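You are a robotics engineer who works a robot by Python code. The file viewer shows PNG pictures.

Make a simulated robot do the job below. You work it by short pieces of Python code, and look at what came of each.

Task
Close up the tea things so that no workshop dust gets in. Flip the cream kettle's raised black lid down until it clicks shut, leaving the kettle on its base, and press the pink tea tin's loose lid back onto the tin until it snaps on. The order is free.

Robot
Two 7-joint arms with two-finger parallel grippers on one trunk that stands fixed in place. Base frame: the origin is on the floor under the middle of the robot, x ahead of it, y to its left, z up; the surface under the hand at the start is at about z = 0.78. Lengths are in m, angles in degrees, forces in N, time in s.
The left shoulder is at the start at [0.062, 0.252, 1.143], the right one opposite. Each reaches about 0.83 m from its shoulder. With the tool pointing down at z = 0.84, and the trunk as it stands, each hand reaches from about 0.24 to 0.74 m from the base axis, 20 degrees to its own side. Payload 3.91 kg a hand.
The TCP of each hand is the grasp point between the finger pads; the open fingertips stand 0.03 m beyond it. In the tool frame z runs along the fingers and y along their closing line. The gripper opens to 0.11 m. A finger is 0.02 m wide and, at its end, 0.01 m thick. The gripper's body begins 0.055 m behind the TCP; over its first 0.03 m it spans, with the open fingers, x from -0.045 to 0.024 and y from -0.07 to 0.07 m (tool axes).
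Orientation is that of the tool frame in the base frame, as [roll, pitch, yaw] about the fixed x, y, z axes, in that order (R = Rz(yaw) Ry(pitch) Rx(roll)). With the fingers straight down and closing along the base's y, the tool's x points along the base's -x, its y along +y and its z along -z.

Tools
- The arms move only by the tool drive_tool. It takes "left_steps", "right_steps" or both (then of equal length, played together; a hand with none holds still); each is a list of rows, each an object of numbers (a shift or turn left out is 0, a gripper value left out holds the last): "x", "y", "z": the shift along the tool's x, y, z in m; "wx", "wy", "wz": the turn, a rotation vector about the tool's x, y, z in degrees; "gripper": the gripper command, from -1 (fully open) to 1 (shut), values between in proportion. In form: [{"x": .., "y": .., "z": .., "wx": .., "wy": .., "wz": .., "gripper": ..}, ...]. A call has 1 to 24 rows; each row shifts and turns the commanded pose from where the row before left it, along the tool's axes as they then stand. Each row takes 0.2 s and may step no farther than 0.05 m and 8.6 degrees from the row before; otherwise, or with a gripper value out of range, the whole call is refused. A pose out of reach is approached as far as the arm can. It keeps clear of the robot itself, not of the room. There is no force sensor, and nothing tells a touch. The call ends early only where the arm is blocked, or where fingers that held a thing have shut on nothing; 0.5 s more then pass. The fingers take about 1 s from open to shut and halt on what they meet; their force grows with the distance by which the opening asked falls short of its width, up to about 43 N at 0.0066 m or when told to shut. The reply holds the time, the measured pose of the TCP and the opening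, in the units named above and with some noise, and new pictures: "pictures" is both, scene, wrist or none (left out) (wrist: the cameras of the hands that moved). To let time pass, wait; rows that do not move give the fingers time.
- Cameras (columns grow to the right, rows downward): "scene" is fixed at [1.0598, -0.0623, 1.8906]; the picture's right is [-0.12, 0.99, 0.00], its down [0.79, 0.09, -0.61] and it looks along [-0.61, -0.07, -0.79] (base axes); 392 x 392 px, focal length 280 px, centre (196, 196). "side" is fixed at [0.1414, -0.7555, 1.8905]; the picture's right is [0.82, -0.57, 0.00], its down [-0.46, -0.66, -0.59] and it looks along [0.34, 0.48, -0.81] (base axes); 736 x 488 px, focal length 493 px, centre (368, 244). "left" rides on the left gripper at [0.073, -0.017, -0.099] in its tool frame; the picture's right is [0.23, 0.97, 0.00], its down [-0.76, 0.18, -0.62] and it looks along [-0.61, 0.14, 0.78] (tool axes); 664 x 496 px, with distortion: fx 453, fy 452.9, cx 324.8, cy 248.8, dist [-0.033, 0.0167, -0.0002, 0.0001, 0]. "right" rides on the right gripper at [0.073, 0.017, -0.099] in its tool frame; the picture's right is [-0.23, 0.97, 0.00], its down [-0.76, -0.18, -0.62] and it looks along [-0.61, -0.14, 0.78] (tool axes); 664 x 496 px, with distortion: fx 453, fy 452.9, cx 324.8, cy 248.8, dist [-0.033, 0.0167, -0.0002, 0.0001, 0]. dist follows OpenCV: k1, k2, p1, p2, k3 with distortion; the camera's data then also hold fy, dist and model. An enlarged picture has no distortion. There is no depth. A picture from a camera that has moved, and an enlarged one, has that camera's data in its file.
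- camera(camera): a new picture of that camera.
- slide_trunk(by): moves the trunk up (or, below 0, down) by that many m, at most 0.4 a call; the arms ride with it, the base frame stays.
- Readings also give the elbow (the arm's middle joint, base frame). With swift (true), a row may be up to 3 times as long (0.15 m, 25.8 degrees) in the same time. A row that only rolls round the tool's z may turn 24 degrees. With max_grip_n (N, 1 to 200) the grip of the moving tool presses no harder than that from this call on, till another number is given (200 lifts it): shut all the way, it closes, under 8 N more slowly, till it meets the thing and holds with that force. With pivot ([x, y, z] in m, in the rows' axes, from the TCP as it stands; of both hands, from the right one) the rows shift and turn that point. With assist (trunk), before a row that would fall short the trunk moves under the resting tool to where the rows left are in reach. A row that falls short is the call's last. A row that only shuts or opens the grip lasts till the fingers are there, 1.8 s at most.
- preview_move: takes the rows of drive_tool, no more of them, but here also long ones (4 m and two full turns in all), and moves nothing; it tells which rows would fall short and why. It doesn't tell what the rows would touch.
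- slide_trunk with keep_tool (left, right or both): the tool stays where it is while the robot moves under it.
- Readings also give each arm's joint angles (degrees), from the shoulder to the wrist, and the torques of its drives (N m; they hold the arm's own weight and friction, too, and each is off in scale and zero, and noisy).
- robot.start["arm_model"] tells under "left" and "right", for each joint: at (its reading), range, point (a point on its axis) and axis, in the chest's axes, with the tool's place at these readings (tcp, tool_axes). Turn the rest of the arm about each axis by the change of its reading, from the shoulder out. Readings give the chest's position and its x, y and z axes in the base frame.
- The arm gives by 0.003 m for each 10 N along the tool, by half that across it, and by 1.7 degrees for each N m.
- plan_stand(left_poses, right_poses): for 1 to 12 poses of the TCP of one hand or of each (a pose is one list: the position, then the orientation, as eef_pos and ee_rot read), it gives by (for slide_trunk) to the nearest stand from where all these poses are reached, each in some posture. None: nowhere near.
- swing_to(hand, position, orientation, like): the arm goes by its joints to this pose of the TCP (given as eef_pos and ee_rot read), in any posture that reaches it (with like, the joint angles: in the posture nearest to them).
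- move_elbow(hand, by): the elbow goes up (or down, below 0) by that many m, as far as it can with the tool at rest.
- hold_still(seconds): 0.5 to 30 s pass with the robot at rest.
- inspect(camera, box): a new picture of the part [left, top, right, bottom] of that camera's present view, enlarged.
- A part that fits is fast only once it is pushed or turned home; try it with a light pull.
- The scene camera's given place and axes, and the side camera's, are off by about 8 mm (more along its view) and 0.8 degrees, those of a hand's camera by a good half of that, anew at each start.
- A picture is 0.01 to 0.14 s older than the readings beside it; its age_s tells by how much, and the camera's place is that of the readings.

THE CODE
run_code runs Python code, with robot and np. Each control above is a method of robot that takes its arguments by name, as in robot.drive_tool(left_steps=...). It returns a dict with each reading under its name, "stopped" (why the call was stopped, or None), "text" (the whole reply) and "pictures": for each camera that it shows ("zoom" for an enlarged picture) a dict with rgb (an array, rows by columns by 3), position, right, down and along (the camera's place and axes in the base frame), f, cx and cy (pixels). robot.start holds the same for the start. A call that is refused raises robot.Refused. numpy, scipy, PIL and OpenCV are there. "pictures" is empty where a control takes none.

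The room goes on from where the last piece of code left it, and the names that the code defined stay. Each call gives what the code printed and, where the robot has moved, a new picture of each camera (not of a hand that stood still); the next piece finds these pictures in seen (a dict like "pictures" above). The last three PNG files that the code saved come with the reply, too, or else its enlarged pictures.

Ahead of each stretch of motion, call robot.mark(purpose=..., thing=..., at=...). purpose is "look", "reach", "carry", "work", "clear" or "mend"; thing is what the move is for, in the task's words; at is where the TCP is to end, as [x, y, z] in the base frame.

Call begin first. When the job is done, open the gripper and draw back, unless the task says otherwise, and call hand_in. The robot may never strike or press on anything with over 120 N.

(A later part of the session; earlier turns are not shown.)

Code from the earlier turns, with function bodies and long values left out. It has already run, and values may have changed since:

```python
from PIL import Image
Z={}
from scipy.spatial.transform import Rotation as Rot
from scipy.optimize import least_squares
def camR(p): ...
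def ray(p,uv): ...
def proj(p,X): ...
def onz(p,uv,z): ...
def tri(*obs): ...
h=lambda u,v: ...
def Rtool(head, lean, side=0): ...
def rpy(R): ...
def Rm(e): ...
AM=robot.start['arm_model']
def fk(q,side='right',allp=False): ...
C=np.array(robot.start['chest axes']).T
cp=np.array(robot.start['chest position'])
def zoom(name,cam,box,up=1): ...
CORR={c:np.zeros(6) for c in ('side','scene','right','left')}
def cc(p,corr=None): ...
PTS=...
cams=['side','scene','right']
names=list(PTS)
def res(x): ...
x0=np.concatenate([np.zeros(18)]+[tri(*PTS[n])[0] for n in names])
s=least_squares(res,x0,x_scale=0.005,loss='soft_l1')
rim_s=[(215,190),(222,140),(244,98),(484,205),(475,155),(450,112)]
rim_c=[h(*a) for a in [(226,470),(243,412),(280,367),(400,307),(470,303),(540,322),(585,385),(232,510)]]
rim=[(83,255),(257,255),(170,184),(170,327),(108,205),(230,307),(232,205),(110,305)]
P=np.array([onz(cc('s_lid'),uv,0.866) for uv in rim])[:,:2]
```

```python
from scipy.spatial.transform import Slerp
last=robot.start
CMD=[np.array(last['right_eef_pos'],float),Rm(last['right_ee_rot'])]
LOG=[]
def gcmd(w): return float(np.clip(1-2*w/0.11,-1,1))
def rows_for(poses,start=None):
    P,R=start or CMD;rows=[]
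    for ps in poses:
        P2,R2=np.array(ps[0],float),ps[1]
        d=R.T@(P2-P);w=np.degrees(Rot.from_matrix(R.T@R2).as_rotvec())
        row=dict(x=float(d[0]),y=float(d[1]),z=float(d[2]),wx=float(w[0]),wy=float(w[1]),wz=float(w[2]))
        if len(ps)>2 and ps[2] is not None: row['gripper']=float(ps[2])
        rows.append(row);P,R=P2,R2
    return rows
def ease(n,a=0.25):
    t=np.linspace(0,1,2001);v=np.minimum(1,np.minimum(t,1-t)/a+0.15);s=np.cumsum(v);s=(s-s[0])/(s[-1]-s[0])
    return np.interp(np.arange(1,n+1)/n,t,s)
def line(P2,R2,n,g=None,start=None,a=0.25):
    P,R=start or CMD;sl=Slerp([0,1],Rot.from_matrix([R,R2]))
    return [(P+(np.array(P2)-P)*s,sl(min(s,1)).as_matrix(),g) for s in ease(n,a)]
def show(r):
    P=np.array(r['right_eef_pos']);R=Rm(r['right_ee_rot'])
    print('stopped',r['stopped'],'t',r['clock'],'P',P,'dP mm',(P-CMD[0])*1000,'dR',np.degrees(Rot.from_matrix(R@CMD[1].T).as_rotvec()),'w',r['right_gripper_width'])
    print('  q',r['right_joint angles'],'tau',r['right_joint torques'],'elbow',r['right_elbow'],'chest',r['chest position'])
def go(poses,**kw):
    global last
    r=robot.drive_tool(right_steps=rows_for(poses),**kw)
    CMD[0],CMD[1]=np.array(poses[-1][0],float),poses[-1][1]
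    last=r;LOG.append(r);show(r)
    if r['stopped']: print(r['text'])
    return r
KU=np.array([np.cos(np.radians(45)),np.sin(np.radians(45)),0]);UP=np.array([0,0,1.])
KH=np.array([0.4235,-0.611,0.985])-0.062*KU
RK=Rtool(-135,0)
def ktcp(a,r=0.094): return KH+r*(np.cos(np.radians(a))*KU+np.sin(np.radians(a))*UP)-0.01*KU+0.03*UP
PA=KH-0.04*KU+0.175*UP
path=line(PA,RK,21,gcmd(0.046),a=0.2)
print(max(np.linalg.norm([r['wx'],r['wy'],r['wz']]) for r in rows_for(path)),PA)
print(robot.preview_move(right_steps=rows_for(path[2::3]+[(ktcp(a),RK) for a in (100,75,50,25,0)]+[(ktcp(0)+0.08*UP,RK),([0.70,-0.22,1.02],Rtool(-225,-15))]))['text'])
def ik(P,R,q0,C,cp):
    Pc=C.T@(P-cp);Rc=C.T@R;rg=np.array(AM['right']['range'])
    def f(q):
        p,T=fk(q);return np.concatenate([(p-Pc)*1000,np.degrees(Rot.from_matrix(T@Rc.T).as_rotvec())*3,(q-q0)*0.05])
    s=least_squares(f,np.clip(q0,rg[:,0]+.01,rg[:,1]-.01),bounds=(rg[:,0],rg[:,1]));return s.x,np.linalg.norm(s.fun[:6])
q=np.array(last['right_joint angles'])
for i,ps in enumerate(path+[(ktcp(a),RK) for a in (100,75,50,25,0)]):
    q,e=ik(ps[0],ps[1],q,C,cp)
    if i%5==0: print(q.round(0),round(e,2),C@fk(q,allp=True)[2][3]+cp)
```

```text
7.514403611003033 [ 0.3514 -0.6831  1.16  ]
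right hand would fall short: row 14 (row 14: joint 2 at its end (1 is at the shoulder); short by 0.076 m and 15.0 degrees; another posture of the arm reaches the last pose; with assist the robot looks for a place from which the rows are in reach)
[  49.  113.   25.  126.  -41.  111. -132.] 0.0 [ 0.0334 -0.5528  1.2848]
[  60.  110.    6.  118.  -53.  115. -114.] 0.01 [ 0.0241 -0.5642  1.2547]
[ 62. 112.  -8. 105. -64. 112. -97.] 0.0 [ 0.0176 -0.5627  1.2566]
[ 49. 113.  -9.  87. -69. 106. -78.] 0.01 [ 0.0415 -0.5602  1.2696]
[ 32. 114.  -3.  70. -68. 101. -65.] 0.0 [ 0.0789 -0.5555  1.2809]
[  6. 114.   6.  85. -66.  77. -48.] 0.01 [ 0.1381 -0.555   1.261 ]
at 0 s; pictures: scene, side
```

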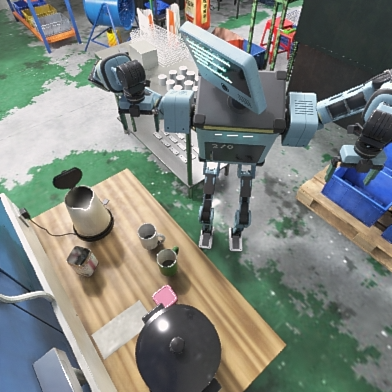

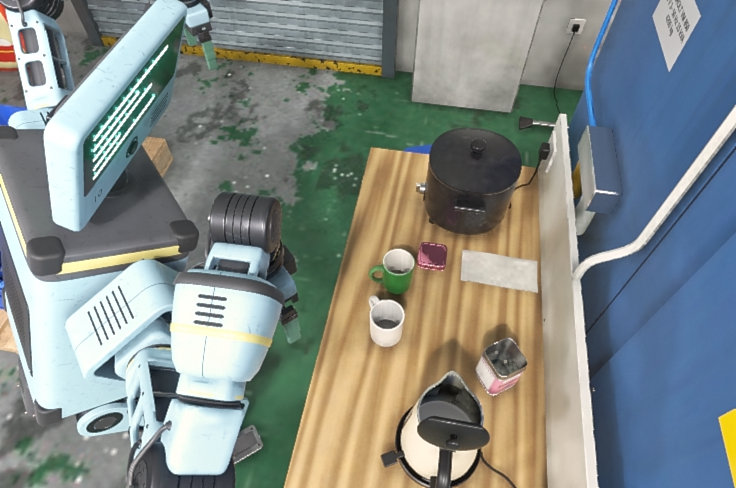

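```python
RG=np.array(AM['right']['range'])
def family(P,R,C,cp,n=60,seed=0):
    rng=np.random.default_rng(seed);out=[]
    for i in range(n):
        q0=RG[:,0]+(RG[:,1]-RG[:,0])*rng.random(7);q0[1]=rng.uniform(0,88);q0[5]=abs(q0[5])
        q,e=ik(P,R,q0,C,cp)
        if e<5: q,e=ik(P,R,q,C,cp)
        if e<0.3 and q[1]<90 and q[5]>0: out.append((q,C@fk(q,allp=True)[2][3]+cp))
    return sorted(out,key=lambda a:a[1][2])
cp1=cp+np.array([0.012,0,-0.1])
for nm,P,R,c in (('PA',PA,RK,cp),('PAlean',PA,Rtool(-135,-15),cp),('k0',ktcp(0),RK,cp),('lid',np.array([.72,-.219,.803]),Rtool(-225,-15),cp1),('tin',np.array([.626,-.57,.90]),Rtool(-190.5,-15),cp1)):
    F=family(P,R,C,c);print(nm,len(F))
    for q,e in F[::max(1,len(F)//7)]+F[-1:]: print('  ',q.round(0),e)
```

```text
PA 15
   [ 128.   23.   63.   70.   87.  115. -141.] [ 0.3502 -0.4038  1.2187]
   [ 128.   23.   63.   70.   87.  115. -141.] [ 0.3502 -0.4038  1.2187]
   [ 128.   23.   63.   70.   87.  115. -141.] [ 0.3502 -0.4038  1.2187]
   [ 130.   22.   65.   70.   84.  113. -141.] [ 0.3497 -0.3993  1.2288]
   [ 137.   19.   72.   70.   75.  106. -139.] [ 0.3448 -0.3887  1.2575]
   [ 145.   17.   83.   70.   63.   97. -136.] [ 0.33   -0.3799  1.2966]
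   [ 169.   20.  110.   70.   28.   80. -119.] [ 0.2521 -0.3923  1.3793]
   [ 170.   20.  111.   70.   27.   79. -118.] [ 0.2499 -0.3932  1.3805]
   [ 170.   20.  111.   70.   27.   79. -118.] [ 0.2499 -0.3932  1.3805]
PAlean 14
   [ 139.   25.   74.   67.   83.  115. -139.] [ 0.3247 -0.4198  1.2637]
   [ 139.   25.   74.   67.   83.  115. -139.] [ 0.3247 -0.4198  1.2637]
   [ 139.   25.   74.   67.   83.  115. -139.] [ 0.3247 -0.4198  1.2638]
   [ 141.   25.   76.   67.   80.  113. -138.] [ 0.3217 -0.4174  1.2731]
   [ 146.   24.   81.   67.   74.  108. -137.] [ 0.3137 -0.4135  1.2923]
   [ 155.   23.   91.   67.   61.  100. -134.] [ 0.2909 -0.4107  1.3277]
   [ 170.   25.  107.   67.   41.   88. -124.] [ 0.2399 -0.4201  1.3704]
   [ 170.   25.  107.   67.   41.   88. -124.] [ 0.2399 -0.4201  1.3704]
k0 28
   [  69.   73.  -17.   85. -107.  115.  -45.] [ 0.1569 -0.5666  1.083 ]
   [ 103.    7.   64.   85.  107.  115. -130.] [ 0.3847 -0.3172  1.083 ]
   [ 92.  81. -51.  85. -95. 105. -43.] [ 0.1405 -0.5763  1.1287]
   [108.  82. -69.  85. -92. 102. -43.] [ 0.1373 -0.5774  1.1421]
   [115.  82. -77.  85. -91. 101. -43.] [ 0.1363 -0.5776  1.1473]
   [ 120.    2.   84.   85.   86.   96. -132.] [ 0.3931 -0.2923  1.1695]
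   [ 140.    4.  106.   85.   64.   76. -127.] [ 0.3685 -0.3015  1.2675]
   [170.  25. 143.  85.   6.  53. -92.] [ 0.2563 -0.4063  1.3668]
lid 35
   [ 90.  -7.   1.  43. 164.  97.  47.] [ 0.384  -0.2106  0.9238]
   [  93.    4.  -29.   43. -164.   97.   60.] [ 0.3905 -0.26    0.9344]
   [ 92. -16.  27.  43. 138.  92.  38.] [ 0.3808 -0.1708  0.9365]
   [ 98. -23.  51.  43. 116.  85.  33.] [ 0.3801 -0.1433  0.9622]
   [ 108.   14.  -82.   43. -114.   84.   75.] [ 0.4016 -0.3055  1.0008]
   [ 117.   14. -108.   43.  -91.   75.   77.] [ 0.4048 -0.302   1.0399]
   [127. -21. 139.  43.  38.  57.  39.] [ 0.3918 -0.1529  1.0776]
   [ 128.    5. -147.   43.  -52.   61.   72.] [ 0.4052 -0.2652  1.0885]
tin 35
   [  88.   36.    0.   57. -158.  108.  -11.] [ 0.3273 -0.4465  0.9437]
   [  90.   43.  -14.   57. -143.  104.   -4.] [ 0.3101 -0.4727  0.9572]
   [  97.   52.  -40.   57. -122.   95.    4.] [ 0.2891 -0.5025  0.9905]
   [ 108.   57.  -66.   57. -105.   87.    7.] [ 0.2774 -0.5167  1.0264]
   [116.   5.  81.  57. 107.  88. -50.] [ 0.4037 -0.3087  1.0461]
   [121.   4.  90.  57.  98.  83. -51.] [ 0.403  -0.3068  1.0688]
   [137.   9. 122.  57.  64.  65. -48.] [ 0.3835 -0.3286  1.144 ]
   [148.  19. 147.  57.  30.  54. -36.] [ 0.3521 -0.3746  1.1823]
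at 0 s; pictures: none, as the robot has not moved
```

```python
qk,e=ik(ktcp(0)+0.085*UP,RK,np.array([6,114,6,85,-66,77,-48.]),C,cp);print(qk,e)
RL=Rtool(-225,-15)
def swingcheck(qa,qb,C,cp):
    for s in np.linspace(0,1,9):
        p,T,pts=fk(qa+(qb-qa)*s,allp=True);p=C@p+cp
        print(round(s,2),p,'b',round((p[0]-p[1])/2**.5,3),'z',(C@T)[:,2],'elbow',C@pts[3]+cp)
for PB in ([0.665,-0.20,1.08],[0.68,-0.2,1.0]):
    qb,e=ik(np.array(PB),RL,np.array([120,15,-110,40,-90,75,75.]),C,cp);qb,e=ik(np.array(PB),RL,qb,C,cp);print(qb,e)
    swingcheck(qk,qb,C,cp)
print(tri((cc('side0'),(561,115)),(cc('side0'),(561,116)))[1])
```

```text
[ 10.6173 118.7038   8.4794  79.5121 -61.2273  86.8492 -50.1806] 0.015528143016161417
[ 135.8168   18.7761 -106.0028   59.005   -84.2329   89.8203   82.7128] 5.956377795953088e-05
0.0 [ 0.4391 -0.5954  1.1   ] b 0.732 z [ 0. -0. -1.] elbow [ 0.135  -0.5415  1.2924]
0.12 [ 0.3936 -0.6478  1.0443] b 0.736 z [ 0.0545  0.1438 -0.9881] elbow [ 0.0922 -0.5721  1.2328]
0.25 [ 0.3867 -0.6444  0.9658] b 0.729 z [ 0.0799  0.3049 -0.949 ] elbow [ 0.0865 -0.5845  1.1612]
0.38 [ 0.4212 -0.5926  0.898 ] b 0.717 z [ 0.0599  0.4423 -0.8948] elbow [ 0.1187 -0.578   1.098 ]
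0.5 [ 0.4814 -0.5084  0.8648] b 0.7 z [-0.0042  0.5132 -0.8582] elbow [ 0.1796 -0.5537  1.0606]
0.62 [ 0.5458 -0.4116  0.8727] b 0.677 z [-0.0778  0.485  -0.871 ] elbow [ 0.2527 -0.5136  1.0596]
0.75 [ 0.5998 -0.321   0.9157] b 0.651 z [-0.0994  0.3456 -0.9331] elbow [ 0.319  -0.4608  1.0963]
0.88 [ 0.6395 -0.2491  0.9854] b 0.628 z [-0.0143  0.1096 -0.9938] elbow [ 0.3619 -0.3989  1.1625]
1.0 [ 0.665 -0.2    1.08 ] b 0.612 z [ 0.183  -0.183  -0.9659] elbow [ 0.3708 -0.3316  1.2438]
[ 128.5865   17.79   -108.1608   57.3745  -87.2894   82.6759   83.5178] 7.153039831189693e-05
0.0 [ 0.4391 -0.5954  1.1   ] b 0.732 z [ 0. -0. -1.] elbow [ 0.135  -0.5415  1.2924]
0.12 [ 0.3935 -0.6511  1.0369] b 0.739 z [ 0.0495  0.135  -0.9896] elbow [ 0.0936 -0.5724  1.2315]
0.25 [ 0.3838 -0.6498  0.9501] b 0.731 z [ 0.0688  0.2861 -0.9557] elbow [ 0.0874 -0.5846  1.1588]
0.38 [ 0.4143 -0.5986  0.8721] b 0.716 z [ 0.0458  0.416  -0.9082] elbow [ 0.1175 -0.5775  1.0931]
0.5 [ 0.4712 -0.5135  0.8266] b 0.696 z [-0.0173  0.4835 -0.8752] elbow [ 0.1759 -0.5523  1.0509]
0.62 [ 0.5352 -0.4154  0.8215] b 0.672 z [-0.0878  0.4561 -0.8856] elbow [ 0.2478 -0.5112  1.0428]
0.75 [ 0.5929 -0.3234  0.8522] b 0.648 z [-0.1075  0.3217 -0.9407] elbow [ 0.3159 -0.4573  1.0707]
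0.88 [ 0.641  -0.2505  0.9118] b 0.63 z [-0.0211  0.0949 -0.9952] elbow [ 0.3643 -0.3944  1.1283]
1.0 [ 0.68 -0.2   1.  ] b 0.622 z [ 0.183  -0.183  -0.9659] elbow [ 0.3825 -0.3263  1.2034]
[0. 0.]
at 0 s; pictures: none, as the robot has not moved
```

```python
def ikfix(P,R,q0,j,val,C,cp):
    Pc=C.T@(P-cp);Rc=C.T@R
    def f(q):
        p,T=fk(q);return np.concatenate([(p-Pc)*1000,np.degrees(Rot.from_matrix(T@Rc.T).as_rotvec())*3,[q[j]-val]])
    s=least_squares(f,q0);return s.x,np.linalg.norm(s.fun)
q0=np.array(robot.start['right_joint angles'])
for nm,P in (('PA',PA),('PA-',PA-0.02*UP),('a100',ktcp(100)),('a70',ktcp(70)),('a40',ktcp(40)),('a0',ktcp(0)),('up',ktcp(0)+0.06*UP)):
    for j1 in (140,155,168):
        q,e=ikfix(P,RK,np.array([j1,75,35-j1,80,-85,105,-50.]),0,j1,C,cp);print(nm,q.round(0),round(e,2),C@fk(q,allp=True)[2][3]+cp)
print(Rtool(-135,0,15)[:,2])
for P,R in ((np.array([0.31,-0.66,1.17]),Rtool(-135,0,20)),(np.array([0.345,-0.685,1.16]),Rtool(-135,0,15))):
  for j1 in (120,160):
    q,e=ikfix(P,R,np.array([j1,75,35-j1,80,-85,105,-50.]),0,j1,C,cp);print(q.round(0),e)
    swingcheck(q0,q,C,cp)
```

```text
PA [ 140.   84.  -76.   70. -102.  126.  -62.] 0.0 [ 0.1189 -0.5795  1.1754]
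PA [155.  84. -94.  70. -99. 124. -62.] 0.0 [ 0.1141 -0.5795  1.1819]
PA [ 168.   84. -109.   70.  -97.  123.  -62.] 0.0 [ 0.1101 -0.5794  1.1878]
PA- [ 140.   86.  -80.   72. -100.  123.  -61.] 0.0 [ 0.1085 -0.5817  1.1688]
PA- [155.  86. -96.  72. -98. 121. -61.] 0.0 [ 0.1056 -0.5817  1.1732]
PA- [ 168.   86. -111.   72.  -97.  120.  -61.] 0.0 [ 0.1031 -0.5816  1.1772]
a100 [140.  88. -86.  77. -96. 117. -58.] 0.0 [ 0.0992 -0.5833  1.1611]
a100 [ 155.   88. -102.   77.  -95.  116.  -58.] 0.0 [ 0.098  -0.5833  1.1634]
a100 [ 168.   88. -116.   77.  -95.  116.  -58.] 0.0 [ 0.0969 -0.5833  1.1656]
a70 [140.  84. -89.  79. -93. 114. -51.] 0.0 [ 0.1194 -0.58    1.1682]
a70 [ 155.   84. -106.   79.  -91.  113.  -51.] 0.0 [ 0.1163 -0.5799  1.1753]
a70 [ 168.   84. -121.   79.  -89.  111.  -51.] 0.0 [ 0.1134 -0.5796  1.1825]
a40 [140.  82. -96.  82. -89. 108. -46.] 0.0 [ 0.1318 -0.5775  1.17  ]
a40 [ 155.   82. -113.   82.  -87.  106.  -46.] 0.0 [ 0.1286 -0.5771  1.1807]
a40 [ 168.   80. -129.   82.  -84.  103.  -46.] 0.0 [ 0.1256 -0.5761  1.1924]
a0 [ 140.   82. -107.   85.  -87.   97.  -43.] 0.0 [ 0.1335 -0.5775  1.1647]
a0 [ 155.   81. -124.   85.  -85.   95.  -43.] 0.0 [ 0.1321 -0.5767  1.1771]
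a0 [ 168.   79. -141.   85.  -82.   91.  -43.] 0.0 [ 0.1312 -0.5749  1.1927]
up [140.  80. -97.  82. -88. 107. -43.] 0.0 [ 0.1445 -0.574   1.175 ]
up [ 155.   79. -115.   82.  -85.  104.  -44.] 0.0 [ 0.1406 -0.5733  1.1891]
up [ 168.   77. -132.   82.  -81.  100.  -44.] 0.0 [ 0.1371 -0.5714  1.2052]
[ 0.183  -0.183  -0.9659]
[120. 101. -55.  99. -99. 113. -53.] 9.558057360154127e-11
0.0 [ 0.2379 -0.3606  1.2287] b 0.423 z [-0.0011 -0.     -1.    ] elbow [ 0.0333 -0.5511  1.2882]
0.12 [ 0.2547 -0.398   1.233 ] b 0.462 z [ 0.0929  0.0022 -0.9956] elbow [ 0.0192 -0.557   1.2716]
0.25 [ 0.268  -0.4382  1.2339] b 0.499 z [ 0.1705 -0.0088 -0.9853] elbow [ 0.0091 -0.5624  1.2534]
0.38 [ 0.2783 -0.4795  1.2307] b 0.536 z [ 0.2292 -0.0307 -0.9729] elbow [ 0.0029 -0.5674  1.2346]
0.5 [ 0.2865 -0.5203  1.2235] b 0.571 z [ 0.2682 -0.0612 -0.9614] elbow [ 0.0007 -0.5718  1.216 ]
0.62 [ 0.2933 -0.5594  1.2126] b 0.603 z [ 0.2878 -0.0984 -0.9526] elbow [ 0.0021 -0.5756  1.1983]
0.75 [ 0.2993 -0.596   1.1991] b 0.633 z [ 0.289  -0.1412 -0.9468] elbow [ 0.0067 -0.5788  1.1822]
0.88 [ 0.3049 -0.6295  1.1844] b 0.661 z [ 0.2732 -0.189  -0.9432] elbow [ 0.0142 -0.5814  1.1684]
1.0 [ 0.31 -0.66  1.17] b 0.686 z [ 0.2418 -0.2418 -0.9397] elbow [ 0.0237 -0.5833  1.1573]
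[ 160.   98.  -88.   99. -106.  120.  -55.] 3.490079394223546e-13
0.0 [ 0.2379 -0.3606  1.2287] b 0.423 z [-0.0011 -0.     -1.    ] elbow [ 0.0333 -0.5511  1.2882]
0.12 [ 0.2491 -0.4073  1.2339] b 0.464 z [ 0.1092 -0.0013 -0.994 ] elbow [ 0.0106 -0.5584  1.2648]
0.25 [ 0.2563 -0.4551  1.2331] b 0.503 z [ 0.1949 -0.0116 -0.9807] elbow [-0.0038 -0.5651  1.238 ]
0.38 [ 0.2621 -0.5008  1.226 ] b 0.539 z [ 0.2551 -0.0288 -0.9665] elbow [-0.0097 -0.5709  1.2103]
0.5 [ 0.2686 -0.5424  1.2139] b 0.573 z [ 0.291  -0.0523 -0.9553] elbow [-0.0077 -0.5758  1.1842]
0.62 [ 0.2773 -0.5786  1.1993] b 0.605 z [ 0.3051 -0.083  -0.9487] elbow [ 0.001  -0.5796  1.1619]
0.75 [ 0.288  -0.6096  1.1854] b 0.635 z [ 0.3002 -0.1234 -0.9458] elbow [ 0.0146 -0.5824  1.145 ]
0.88 [ 0.2996 -0.6362  1.175 ] b 0.662 z [ 0.2786 -0.1759 -0.9441] elbow [ 0.031  -0.5843  1.1342]
1.0 [ 0.31 -0.66  1.17] b 0.686 z [ 0.2418 -0.2418 -0.9397] elbow [ 0.0479 -0.5853  1.13  ]
[ 120.   93.  -57.   86. -103.  115.  -58.] 2.6943663308916863e-11
0.0 [ 0.2379 -0.3606  1.2287] b 0.423 z [-0.0011 -0.     -1.    ] elbow [ 0.0333 -0.5511  1.2882]
0.12 [ 0.2597 -0.4031  1.2357] b 0.469 z [ 0.1026  0.0273 -0.9943] elbow [ 0.0221 -0.5593  1.2669]
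0.25 [ 0.2775 -0.4491  1.237 ] b 0.514 z [ 0.1857  0.0352 -0.982 ] elbow [ 0.0162 -0.5665  1.2449]
0.38 [ 0.2924 -0.4958  1.2321] b 0.557 z [ 0.2446  0.0269 -0.9692] elbow [ 0.0157 -0.5726  1.2234]
0.5 [ 0.3053 -0.541   1.2214] b 0.598 z [ 0.2783  0.0056 -0.9605] elbow [ 0.0201 -0.5775  1.2037]
0.62 [ 0.317  -0.5829  1.2064] b 0.636 z [ 0.2873 -0.0267 -0.9574] elbow [ 0.0287 -0.5812  1.1867]
0.75 [ 0.3278 -0.6208  1.1895] b 0.671 z [ 0.273  -0.0689 -0.9595] elbow [ 0.0407 -0.5837  1.1733]
0.88 [ 0.3374 -0.6546  1.1732] b 0.702 z [ 0.2376 -0.1209 -0.9638] elbow [ 0.0551 -0.5851  1.1643]
1.0 [ 0.345 -0.685  1.16 ] b 0.728 z [ 0.183  -0.183  -0.9659] elbow [ 0.0707 -0.5853  1.1599]
[ 160.   92.  -95.   86. -105.  116.  -59.] 4.964938232684397e-12
0.0 [ 0.2379 -0.3606  1.2287] b 0.423 z [-0.0011 -0.     -1.    ] elbow [ 0.0333 -0.5511  1.2882]
0.12 [ 0.2549 -0.4105  1.235 ] b 0.471 z [ 0.1128  0.0359 -0.9929] elbow [ 0.0134 -0.5603  1.2612]
0.25 [ 0.2681 -0.4622  1.2327] b 0.516 z [ 0.2015  0.0545 -0.978 ] elbow [ 0.0033 -0.5683  1.2319]
0.38 [ 0.2804 -0.5115  1.2222] b 0.56 z [ 0.2614  0.0578 -0.9635] elbow [ 0.0029 -0.5748  1.2037]
0.5 [ 0.2939 -0.5556  1.2059] b 0.601 z [ 0.2927  0.0464 -0.955 ] elbow [ 0.0108 -0.5798  1.1794]
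0.62 [ 0.3091 -0.5935  1.1878] b 0.638 z [ 0.2977  0.0188 -0.9544] elbow [ 0.0248 -0.5832  1.1612]
0.75 [ 0.3247 -0.6262  1.1719] b 0.672 z [ 0.2796 -0.0278 -0.9597] elbow [ 0.0424 -0.5852  1.1506]
0.88 [ 0.3378 -0.6559  1.1619] b 0.703 z [ 0.2409 -0.0955 -0.9658] elbow [ 0.0605 -0.5858  1.148 ]
1.0 [ 0.345 -0.685  1.16 ] b 0.728 z [ 0.183  -0.183  -0.9659] elbow [ 0.0763 -0.5854  1.1528]
at 0 s; pictures: none, as the robot has not moved
```

```python
KB=np.array([KU[1],-KU[0],0])
def kettle_pts(phi=77):
    t=np.linspace(0,2*np.pi,60);P=[]
    e1=np.cos(np.radians(phi))*KU+np.sin(np.radians(phi))*UP
    for a in t:
        P.append(KH+min(0.062+0.06*np.cos(a),0.11)*e1+0.06*np.sin(a)*KB)
        P.append(KH+(0.062+0.06*np.cos(a))*KU+0.06*np.sin(a)*KB)
    P.append([0.482,-0.555,0.987]);return np.array(P)
def segd(A,B,P):
    d=B-A;t=np.clip((P-A)@d/(d@d),0,1);return np.linalg.norm(P-(A+t[:,None]*d),axis=1).min()
for by,c in ((0,cp),(-.1,cp1)):
  for j3 in (-60,-80,-100,-120,-140):
    q,e=ikfix(np.array([.624,-.57,.90]),Rtool(-190.5,-15),np.array([120,55,j3,55,-90,80,7.]),2,j3,C,c)
    pts=fk(q,allp=True)[2]@C.T+c
    print(by,q.round(0),pts[3],'axis dist',round(segd(pts[4],pts[5],kettle_pts()),3))
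for PB,j3 in (([0.675,-0.185,1.03],-110),([0.675,-0.185,1.03],-125)):
    qb,e=ikfix(np.array(PB),RL,np.array([120,15,-110,40,-90,75,75.]),2,j3,C,cp);print(qb,e)
    swingcheck(q0,qb,C,cp)
```

```text
0 [  95.   54.  -60.   52. -109.   78.    5.] [ 0.2722 -0.504   1.0793] axis dist 0.062
0 [105.  56. -80.  52. -97.  72.   7.] [ 0.272  -0.5094  1.1056] axis dist 0.062
0 [ 115.   56. -100.   52.  -85.   66.    7.] [ 0.2749 -0.5094  1.1312] axis dist 0.069
0 [ 124.   54. -120.   52.  -73.   59.    6.] [ 0.2811 -0.504   1.1568] axis dist 0.083
0 [ 132.   49. -140.   52.  -57.   53.    2.] [ 0.2913 -0.4921  1.1822] axis dist 0.103
-0.1 [ 105.   57.  -60.   57. -109.   89.    7.] [ 0.2772 -0.5163  1.0183] axis dist 0.052
-0.1 [115.  59. -80.  57. -98.  83.   9.] [ 0.2718 -0.5214  1.0454] axis dist 0.051
-0.1 [ 126.   59. -100.   57.  -87.   77.    9.] [ 0.2696 -0.5214  1.0721] axis dist 0.05
-0.1 [ 137.   57. -120.   57.  -76.   71.    8.] [ 0.2705 -0.5163  1.0997] axis dist 0.059
-0.1 [ 145.   53. -140.   57.  -62.   64.    5.] [ 0.2755 -0.5044  1.1289] axis dist 0.077
[ 132.4068   15.9675 -110.       57.2343  -83.5455   84.2143   84.0322] 3.702525100012694e-12
0.0 [ 0.2379 -0.3606  1.2287] b 0.423 z [-0.0011 -0.     -1.    ] elbow [ 0.0333 -0.5511  1.2882]
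0.12 [ 0.2877 -0.3986  1.2077] b 0.485 z [ 0.059   0.298  -0.9527] elbow [ 0.0495 -0.5769  1.2186]
0.25 [ 0.3494 -0.416   1.1678] b 0.541 z [ 0.0755  0.5116 -0.8559] elbow [ 0.0899 -0.5844  1.1569]
0.38 [ 0.419  -0.4     1.1185] b 0.579 z [ 0.0397  0.6317 -0.7742] elbow [ 0.1484 -0.5732  1.1129]
0.5 [ 0.4859 -0.3513  1.0706] b 0.592 z [-0.0303  0.6584 -0.752 ] elbow [ 0.2157 -0.5444  1.0928]
0.62 [ 0.5411 -0.2856  1.0304] b 0.585 z [-0.0967  0.5882 -0.8029] elbow [ 0.281  -0.5006  1.0984]
0.75 [ 0.5847 -0.226   1.002 ] b 0.573 z [-0.1085  0.4148 -0.9034] elbow [ 0.3344 -0.4453  1.1267]
0.88 [ 0.6267 -0.1914  0.9953] b 0.578 z [-0.019   0.1452 -0.9892] elbow [ 0.3686 -0.3825  1.1714]
1.0 [ 0.675 -0.185  1.03 ] b 0.608 z [ 0.183  -0.183  -0.9659] elbow [ 0.3801 -0.3162  1.2243]
[ 138.7608   12.7608 -125.       57.235   -70.1397   76.9196   82.304 ] 3.8926878943819505e-11
0.0 [ 0.2379 -0.3606  1.2287] b 0.423 z [-0.0011 -0.     -1.    ] elbow [ 0.0333 -0.5511  1.2882]
0.12 [ 0.2875 -0.3938  1.2041] b 0.482 z [ 0.0366  0.3369 -0.9408] elbow [ 0.0503 -0.5776  1.2157]
0.25 [ 0.3506 -0.4028  1.1621] b 0.533 z [ 0.0311  0.5745 -0.8179] elbow [ 0.0939 -0.5842  1.1527]
0.38 [ 0.4205 -0.3753  1.1127] b 0.563 z [-0.0265  0.7005 -0.7132] elbow [ 0.1565 -0.5707  1.1101]
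0.5 [ 0.4845 -0.3154  1.0651] b 0.566 z [-0.113   0.7211 -0.6835] elbow [ 0.2269 -0.5386  1.0947]
0.62 [ 0.5338 -0.244   1.0232] b 0.55 z [-0.1842  0.6395 -0.7464] elbow [ 0.2927 -0.4913  1.1073]
0.75 [ 0.5732 -0.1892  0.9912] b 0.539 z [-0.1839  0.4519 -0.8729] elbow [ 0.3432 -0.433   1.1435]
0.88 [ 0.6178 -0.1702  0.9838] b 0.557 z [-0.0629  0.1643 -0.9844] elbow [ 0.3712 -0.3683  1.1954]
1.0 [ 0.675 -0.185  1.03 ] b 0.608 z [ 0.183  -0.183  -0.9659] elbow [ 0.3739 -0.3013  1.2534]
at 0 s; pictures: none, as the robot has not moved
```

```python
cp2=cp+np.array([-0.005,0,0.1])
PA=KH-0.04*KU+0.19*UP
for nm,P in (('PA',PA),('a100',ktcp(100)),('a70',ktcp(70)),('a40',ktcp(40)),('a0',ktcp(0)),('up',ktcp(0)+0.06*UP)):
    for j1 in (110,130):
        q,e=ikfix(P,RK,np.array([j1,75,35-j1,80,-85,105,-50.]),0,j1,C,cp2);print(nm,q.round(0),round(e,2),C@fk(q,allp=True)[2][3]+cp2)
qA,e=ikfix(PA,RK,np.array([120,75,-80,80,-85,105,-50.]),0,125,C,cp2)
swingcheck(q0,qA,C,cp2)
print(robot.plan_stand(right_poses=[[float(a) for a in list(P)+list(rpy(RK))] for P in (PA,ktcp(100),ktcp(0))])['text'])
```

```text
PA [110.  91. -62.  78. -95. 112. -59.] 0.0 [ 0.0804 -0.5849  1.2546]
PA [130.  91. -81.  78. -95. 112. -59.] 0.0 [ 0.0809 -0.5849  1.2532]
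a100 [110.  93. -75.  82. -91.  99. -56.] 0.0 [ 0.069  -0.5856  1.2495]
a100 [130.  93. -93.  82. -92. 100. -56.] 0.0 [ 0.0699 -0.5856  1.244 ]
a70 [110.  89. -75.  84. -91.  99. -50.] 0.0 [ 0.0952 -0.5837  1.2465]
a70 [130.  89. -95.  84. -91.  98. -50.] 0.0 [ 0.0949 -0.5837  1.249 ]
a40 [110.  85. -79.  85. -91.  94. -45.] 0.0 [ 0.1172 -0.5805  1.2419]
a40 [ 130.   85. -101.   85.  -89.   93.  -45.] 0.0 [ 0.1166 -0.5805  1.2512]
a0 [110.  82. -89.  84. -90.  84. -43.] 0.0 [ 0.1323 -0.5773  1.2349]
a0 [ 130.   82. -113.   84.  -87.   81.  -43.] 0.0 [ 0.1341 -0.5769  1.2497]
up [110.  82. -79.  85. -91.  95. -43.] 0.0 [ 0.1318 -0.5775  1.2404]
up [ 130.   82. -102.   85.  -88.   92.  -43.] 0.0 [ 0.131  -0.5775  1.2544]
0.0 [ 0.2329 -0.3606  1.3287] b 0.42 z [-0.0011 -0.     -1.    ] elbow [ 0.0283 -0.5511  1.3882]
0.12 [ 0.2566 -0.4054  1.3314] b 0.468 z [ 0.0749  0.0656 -0.995 ] elbow [ 0.0173 -0.5603  1.3645]
0.25 [ 0.2767 -0.4538  1.3249] b 0.517 z [ 0.1343  0.1099 -0.9848] elbow [ 0.0125 -0.5682  1.3401]
0.38 [ 0.2942 -0.502   1.309 ] b 0.563 z [ 0.1717  0.135  -0.9758] elbow [ 0.0137 -0.5747  1.3165]
0.5 [ 0.3098 -0.5469  1.2852] b 0.606 z [ 0.1843  0.1427 -0.9724] elbow [ 0.0205 -0.5796  1.2952]
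0.62 [ 0.3241 -0.587   1.2562] b 0.644 z [ 0.1718  0.1338 -0.976 ] elbow [ 0.0318 -0.5831  1.2773]
0.75 [ 0.3365 -0.6221  1.2257] b 0.678 z [ 0.1352  0.1079 -0.9849] elbow [ 0.0465 -0.585   1.2641]
0.88 [ 0.3461 -0.6535  1.1974] b 0.707 z [ 0.0768  0.0636 -0.995 ] elbow [ 0.0634 -0.5856  1.256 ]
1.0 [ 0.3514 -0.6831  1.175 ] b 0.732 z [-0.  0. -1.] elbow [ 0.0808 -0.5849  1.2535]
by: 0.0
at 0 s; pictures: scene, side
```

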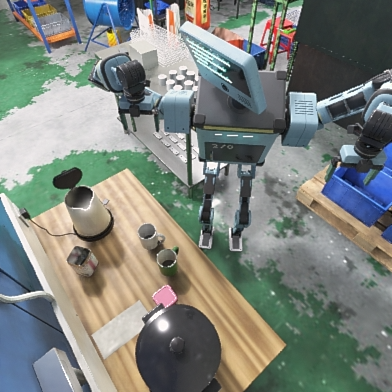

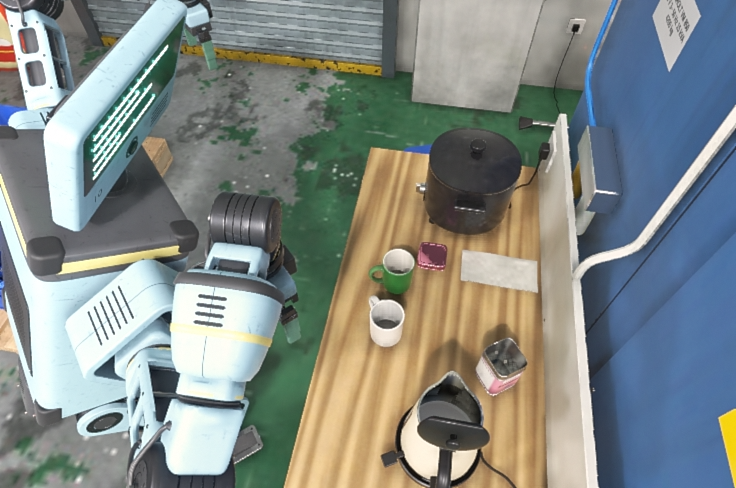

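```python
def kpose(a,side,r=0.094):
    R=Rtool(-135,0,side)
    tip=KH+r*(np.cos(np.radians(a))*KU+np.sin(np.radians(a))*UP)-0.01*KU
    return tip-0.03*R[:,2],R
RA=Rtool(-135,0,25);PA=KH-0.045*KU+0.165*UP-0.02*KB
for nm,(P,R) in (('PA',(PA,RA)),('a100',kpose(100,18)),('a70',kpose(70,13)),('a40',kpose(40,5)),('a20',kpose(20,0))):
    for j1 in (110,130):
        q,e=ikfix(P,R,np.array([j1,75,35-j1,80,-85,105,-50.]),0,j1,C,cp);print(nm,q.round(0),round(e,2),C@fk(q,allp=True)[2][3]+cp)
qA,e=ikfix(PA,RA,np.array([120,75,-80,80,-85,105,-50.]),0,120,C,cp)
swingcheck(q0,qA,C,cp)
```

```text
PA [ 110.  103.  -53.  100. -100.  101.  -52.] 0.0 [ 0.0127 -0.5813  1.1662]
PA [ 130.  101.  -69.  100. -104.  106.  -53.] 0.0 [ 0.026  -0.5839  1.1451]
a100 [110. 100. -60.  96. -98. 100. -51.] 0.0 [ 0.034  -0.5842  1.161 ]
a100 [ 130.   98.  -76.   96. -101.  104.  -52.] 0.0 [ 0.0417 -0.5852  1.145 ]
a70 [110.  91. -59.  93. -98. 106. -46.] 0.0 [ 0.0816 -0.585   1.1564]
a70 [130.  91. -78.  93. -99. 107. -46.] 0.0 [ 0.0827 -0.5851  1.1541]
a40 [110.  84. -62.  87. -96. 109. -44.] 0.0 [ 0.1236 -0.5801  1.1504]
a40 [130.  85. -84.  87. -94. 106. -44.] 0.0 [ 0.1199 -0.5804  1.1601]
a20 [110.  81. -66.  83. -93. 107. -44.] 0.0 [ 0.1408 -0.5765  1.1464]
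a20 [130.  82. -89.  83. -90. 104. -44.] 0.0 [ 0.1366 -0.577   1.1612]
0.0 [ 0.2379 -0.3606  1.2287] b 0.423 z [-0.0011 -0.     -1.    ] elbow [ 0.0333 -0.5511  1.2882]
0.12 [ 0.2585 -0.3973  1.2308] b 0.464 z [ 0.101   0.0085 -0.9948] elbow [ 0.0192 -0.5568  1.2719]
0.25 [ 0.2756 -0.4377  1.2296] b 0.504 z [ 0.1879 -0.0009 -0.9822] elbow [ 0.0087 -0.5622  1.254 ]
0.38 [ 0.2896 -0.4801  1.2243] b 0.544 z [ 0.256  -0.0258 -0.9663] elbow [ 0.0021 -0.5671  1.2352]
0.5 [ 0.3011 -0.5227  1.2147] b 0.583 z [ 0.3037 -0.0633 -0.9506] elbow [-0.0007 -0.5715  1.2164]
0.62 [ 0.3108 -0.5641  1.2013] b 0.619 z [ 0.3306 -0.1109 -0.9372] elbow [ 0.     -0.5752  1.1983]
0.75 [ 0.3192 -0.6031  1.1851] b 0.652 z [ 0.3376 -0.1667 -0.9264] elbow [ 0.004  -0.5784  1.1816]
0.88 [ 0.3268 -0.6393  1.1675] b 0.683 z [ 0.3264 -0.2295 -0.9169] elbow [ 0.0108 -0.581   1.1669]
1.0 [ 0.3337 -0.6725  1.15  ] b 0.712 z [ 0.2988 -0.2988 -0.9063] elbow [ 0.0197 -0.5829  1.1546]
at 0 s; pictures: none, as the robot has not moved
```

```python
L=lambda a:[float(x) for x in a]
robot.mark(purpose='reach',thing="the cream kettle's raised black lid",at=L(kpose(100,18)[0]))
r=robot.swing_to(hand='right',position=L(PA),orientation=L(rpy(RA)),like=L(qA))
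CMD[0],CMD[1]=PA.copy(),RA;last=r;show(r);print(r['text'])
```

```text
stopped None t 3.3 P [ 0.3337 -0.6726  1.1494] dP mm [ 0.0026 -0.0817 -0.6   ] dR [0.3536 0.0707 0.0005] w 0.1101
  q [114.0, 102.4, -56.3, 99.5, -100.9, 101.9, -52.4] tau [1.83, 0.85, 6.71, -0.6, -0.13, -0.5, -0.09] elbow [0.017, -0.5838, 1.1603] chest [0.0445, 0.0002, 1.1516]
clock: 3.3
left_eef_pos: [0.425, 0.3438, 1.2271]
left_ee_rot: [-179.9, 0.1, -180.0]
left_gripper_width: 0.11
left_joint angles: [10.8, 134.0, 35.3, 98.4, 133.7, -94.7, 30.3]
left_joint torques: [9.59, 8.0, 5.97, -4.31, 0.09, 0.0, 0.03]
left_elbow: [0.1497, 0.4792, 1.3713]
right_eef_pos: [0.3337, -0.6726, 1.1494]
right_ee_rot: [155.3, -0.2, 45.0]
right_gripper_width: 0.1101
right_joint angles: [114.0, 102.4, -56.3, 99.5, -100.9, 101.9, -52.4]
right_joint torques: [1.83, 0.85, 6.71, -0.6, -0.13, -0.5, -0.09]
right_elbow: [0.017, -0.5838, 1.1603]
trunk travel left (down, up): [-0.406, 0.108]
chest position: [0.0445, 0.0002, 1.1516]
chest axes: [[0.8971, 0.0, -0.4418], [0.0, 1.0, 0.0001], [0.4418, 0.0, 0.8971]]
at 3 s; pictures: scene, right, side
```

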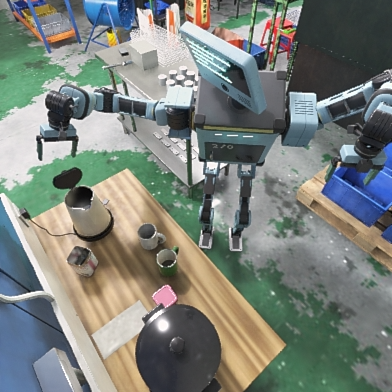

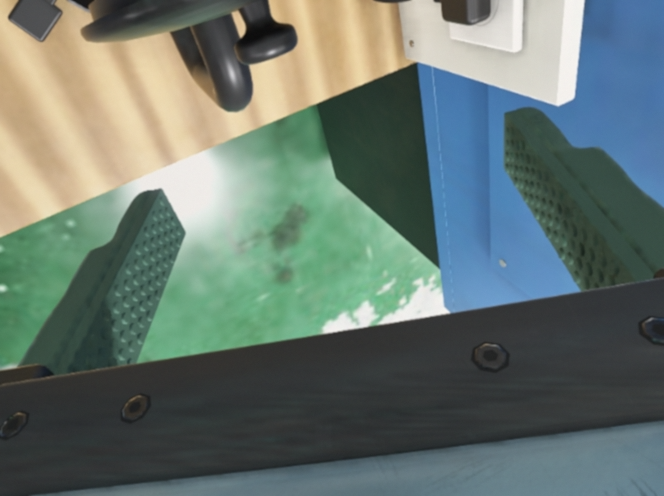

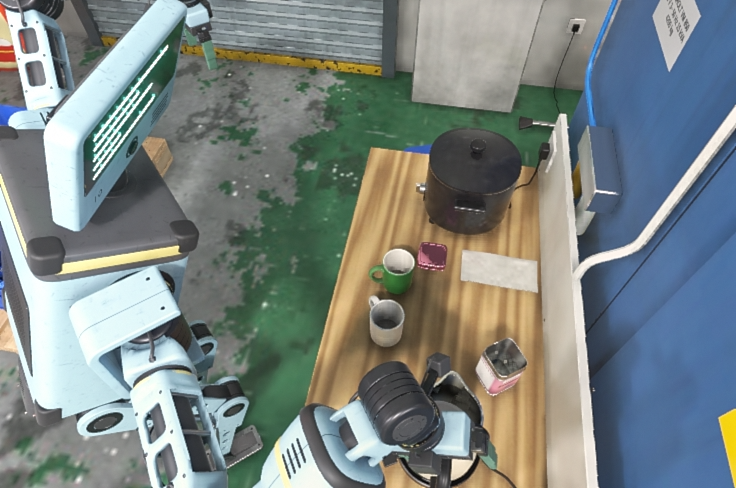

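```python
def keep(name,cam):
    Z[name]=dict(seen[cam]);Z[name]['cam']=cam
keep('right1','right')
print(proj(cc('right1'),[[0.371,-0.6642,1.0659],[0.3138,-0.5815,0.8088]]))
zoom('c_f1','scene',[24,125,104,205],2)
zoom('r_k3','right',[0,0,330,200])
print(robot.preview_move(right_steps=rows_for([kpose(100,18),kpose(70,13),kpose(40,5),kpose(20,0),kpose(0,0),(ktcp(0)+0.07*UP,RK),([0.675,-0.185,1.03],RL)]))['text'])
```

```text
[[257.6362  50.9901]
 [ 32.774   22.44  ]]
every row is in reach
at 3 s; pictures: scene, side, c_f1.png, r_k3.png
```

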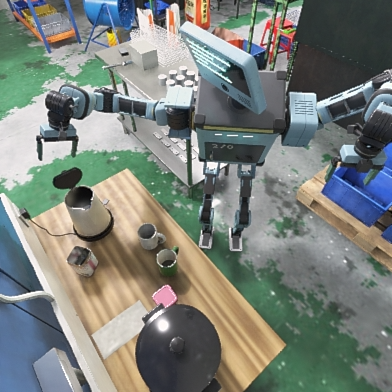

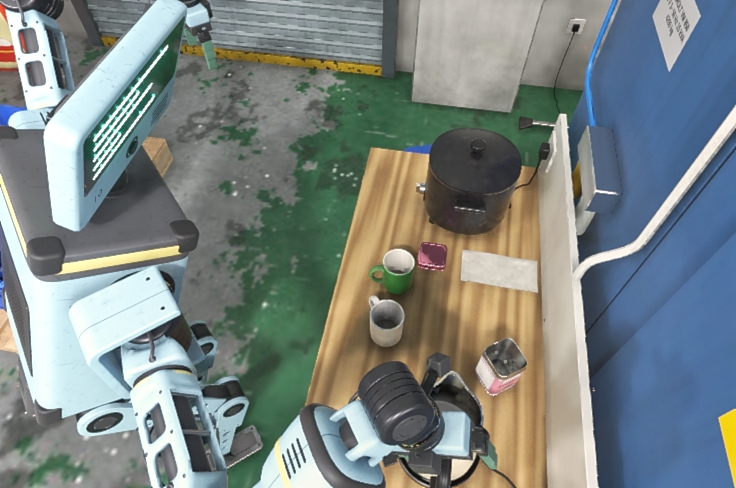

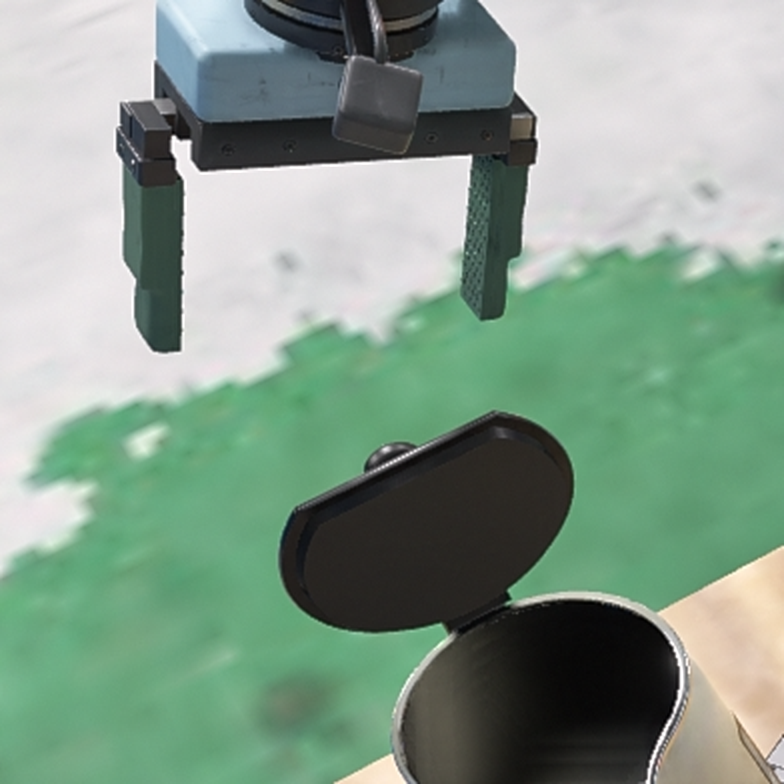

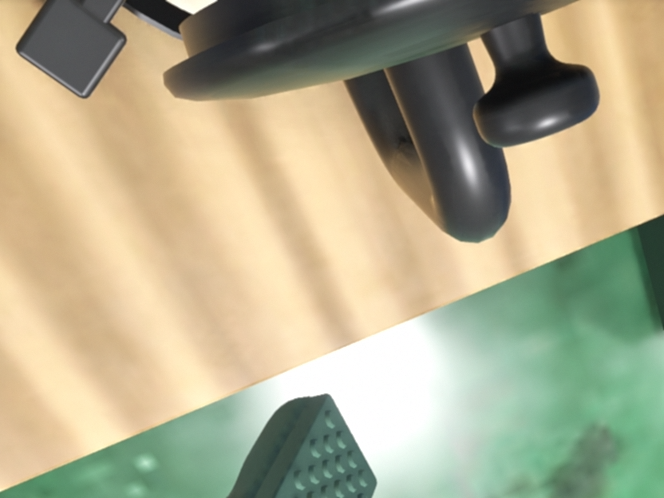

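```python
PTS['knob'].append(('r_k3',(537,105)));PTS['sw'].append(('r_k3',(71,42)))
for k in ('t1','t3'): PTS.pop(k,None)
def toolpt(r,v): return np.array(r['right_eef_pos'])+Rm(r['right_ee_rot'])@np.array(v)
KN=[('right1',(162,189),toolpt(last,[.01,-.055,.03])),('right1',(185,232),toolpt(last,[-.01,-.055,.03])),('right1',(505,113),toolpt(last,[.01,.055,.03])),('right1',(505,167),toolpt(last,[-.01,.055,.03])),
('c_f1',h(181,350),toolpt(last,[.01,.055,.03])),('c_f1',h(480,320),toolpt(last,[.01,-.055,.03])),('c_f1',h(462,280),toolpt(last,[-.01,-.055,.03]))]
def BA():
    names=list(PTS)
    def res(x):
        corr={c:x[6*i:6*i+6] for i,c in enumerate(cams)};r=[]
        for i,c in enumerate(cams):
            s=0.55 if c=='right' else 1
            r+=list(corr[c][:3]/(np.array([.005,.005,.008])*s))+list(corr[c][3:]/np.radians(0.5*s))
        for pn,uv,X in [(pn,uv,x[18+3*j:21+3*j]) for j,n in enumerate(names) for pn,uv in PTS[n]]+KN:
            p=cc(pn,corr);d=np.linalg.norm(X-p['position'])
            r+=list((proj(p,X)[0]-uv)*d/p['f']/0.001)
        return np.array(r)
    x0=np.concatenate([np.zeros(18)]+[tri(*PTS[n])[0] for n in names])
    s=least_squares(res,x0,x_scale=0.005,loss='soft_l1')
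    for i,c in enumerate(cams): CORR[c]=s.x[6*i:6*i+6];print(c,CORR[c][:3],np.degrees(CORR[c][3:]))
    for j,n in enumerate(names): print(n,*tri(*[(cc(a),b) for a,b in PTS[n]]))
    for pn,uv,X in KN: print(pn,proj(cc(pn),X)[0]-uv)
    print(s.cost)
BA()
```

```text
side [ 0.003  -0.0013  0.0079] [-0.2445 -0.2905 -0.2791]
scene [-0.0007 -0.0019  0.0212] [-0.1943 -0.21    0.5759]
right [-0.0045  0.0001  0.0007] [-0.599   0.1297  0.3916]
t2 [ 0.654  -0.6085  0.8917] [0.0007 0.0008 0.0005]
t4 [ 0.6029 -0.5338  0.8935] [0.0008 0.0003 0.0008]
sw [ 0.3157 -0.582   0.819 ] [0.0001 0.0002 0.0002 0.0002]
green [ 0.5949 -0.2357  0.8739] [0.0002 0.0001 0.0002]
paper [ 0.7362 -0.3271  0.7811] [0.0001 0.0001 0.0001]
paper2 [ 0.8746 -0.4687  0.7812] [0.0003 0.0003]
paper3 [ 0.9432 -0.3993  0.7845] [0.0002 0.0002]
klL [ 0.3639 -0.6137  1.0988] [0.0011 0.0011]
klR [ 0.4194 -0.6681  1.0992] [0.0022 0.0022]
spout [ 0.4802 -0.5551  0.9921] [0.0018 0.0014 0.0006]
knob [ 0.3708 -0.6627  1.0713] [0.0003 0.0005 0.0005 0.0006]
right1 [-1.8094 -2.5849]
right1 [0.5217 1.5422]
right1 [-0.7762 -1.8006]
right1 [-1.4551  2.4769]
c_f1 [ 0.8082 -0.4569]
c_f1 [-0.3696 -1.191 ]
c_f1 [-1.5861  5.2909]
23.13722902350462
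at 3 s; pictures: none, as the robot has not moved
```

```python
for z in (0.988,0.991,0.994):
  for nm,rim in (('s_k2',rim_s),('c_k2',rim_c)):
    P=np.array([onz(cc(nm),uv,z) for uv in rim])[:,:2]
    f=least_squares(lambda c:np.linalg.norm(P-c[:2],axis=1)-c[2],[.42,-.61,.06]);print(z,nm,f.x)
KH=np.array([0.4225,-0.6105,0.991])-0.0615*KU
g=gcmd(0.046)
p0=kpose(98,18,0.09)
path=[(CMD[0]+(p0[0]-CMD[0])*s,Rtool(-135,0,25-7*s),g) for s in (0.12,0.35,0.6,0.83,1)]
go(path)
robot.mark(purpose='work',thing="the cream kettle's raised black lid",at=L(kpose(3,0,0.09)[0]))
arc=[(*kpose(a,np.interp(a,[25,70,98],[0,13,18]),0.09),g) for a in (92,84,76,67,58,49,40,32,24,17,12)]
go(arc)
zoom('c_k4','scene',[50,160,125,235],2)
```

```text
0.988 s_k2 [ 0.4241 -0.6108  0.0591]
0.988 c_k2 [ 0.4217 -0.6118  0.0593]
0.991 s_k2 [ 0.4232 -0.6113  0.0589]
0.991 c_k2 [ 0.4238 -0.61    0.0591]
0.994 s_k2 [ 0.4223 -0.6118  0.0588]
0.994 c_k2 [ 0.4259 -0.6081  0.0589]
stopped None t 4.6 P [ 0.3577 -0.6638  1.1086] dP mm [ 1.1703 -0.4402 -0.0558] dR [-0.      0.2828 -0.0003] w 0.0464
  q [110.1, 98.9, -59.4, 96.2, -98.6, 100.9, -50.3] tau [3.7, 1.45, 7.55, -0.71, -0.05, -0.2, -0.09] elbow [0.0398, -0.5857, 1.1606] chest [0.0446, 0.0003, 1.1516]
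stopped None t 7.2 P [ 0.4355 -0.5986  1.0415] dP mm [1.3092 0.2092 1.7879] dR [ 0.1414  0.2828 -0.0003] w 0.0464
  q [103.6, 81.1, -59.8, 83.8, -94.0, 107.6, -43.4] tau [8.21, 3.73, 7.06, 0.56, 0.08, -0.06, -0.03] elbow [0.1404, -0.5782, 1.139] chest [0.0447, 0.0003, 1.1516]
at 7 s; pictures: scene, right, side, c_k4.png
```

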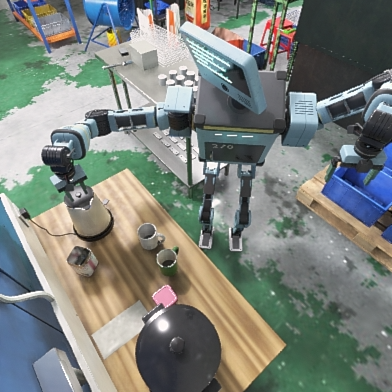

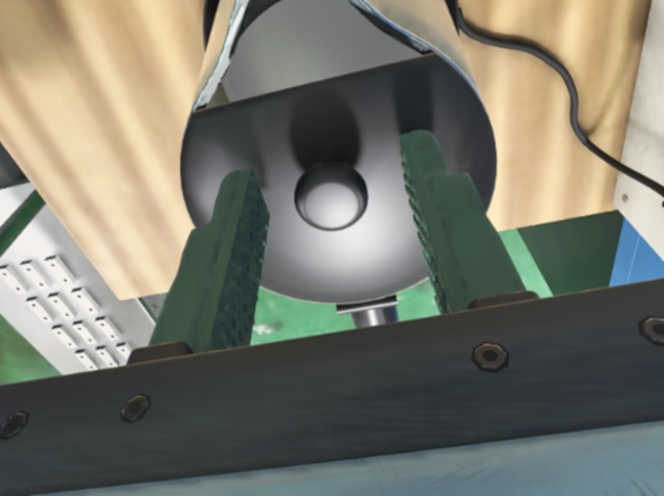

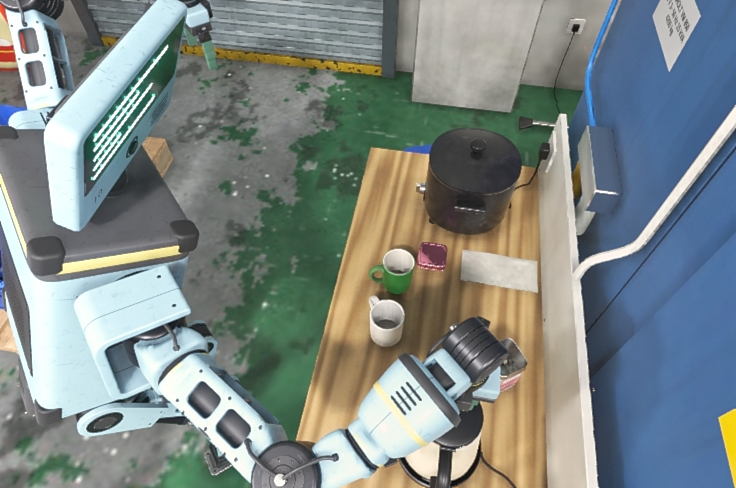

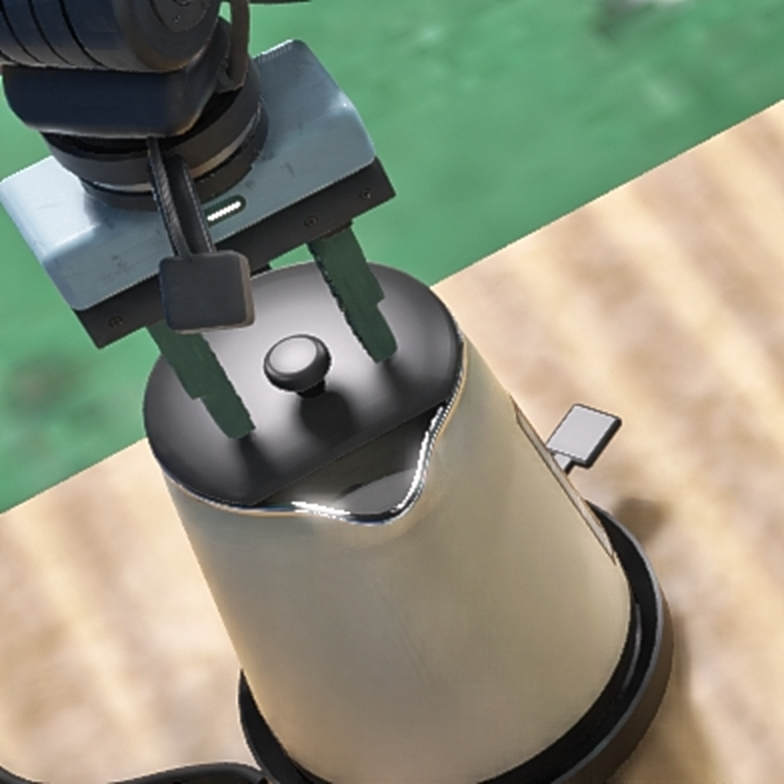

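```python
keep('right2','right')
def jac(r):
    q=np.array(r['right_joint angles']);Cc=np.array(r['chest axes']).T;J=[]
    p0,_=fk(q)
    for i in range(7):
        d=q.copy();d[i]+=0.01;J.append(Cc@(fk(d)[0]-p0)/np.radians(0.01))
    return np.array(J)
def force(r,ref):
    dt=np.array(r['right_joint torques'])-np.array(ref['right_joint torques'])
    return np.linalg.lstsq(jac(r),dt,rcond=None)[0]
ref=last
r=go([(CMD[0]-UP*d,RK,g) for d in (0.004,0.008,0.011)]);print(force(r,ref))
zoom('c_k5','scene',[50,160,125,235],2)
```

```text
stopped None t 8.1 P [ 0.4341 -0.5981  1.0311] dP mm [-0.0908  0.7092  2.3879] dR [-0.0706  0.0708 -0.1   ] w 0.046
  q [102.3, 81.6, -60.2, 84.4, -93.8, 105.8, -43.2] tau [5.64, 3.36, 5.23, 0.21, 0.22, -0.04, 0.01] elbow [0.138, -0.5769, 1.1378] chest [0.0442, 0.0007, 1.1517]
[-0.2251 -0.2022 -6.343 ]
at 8 s; pictures: scene, right, side, c_k5.png
```

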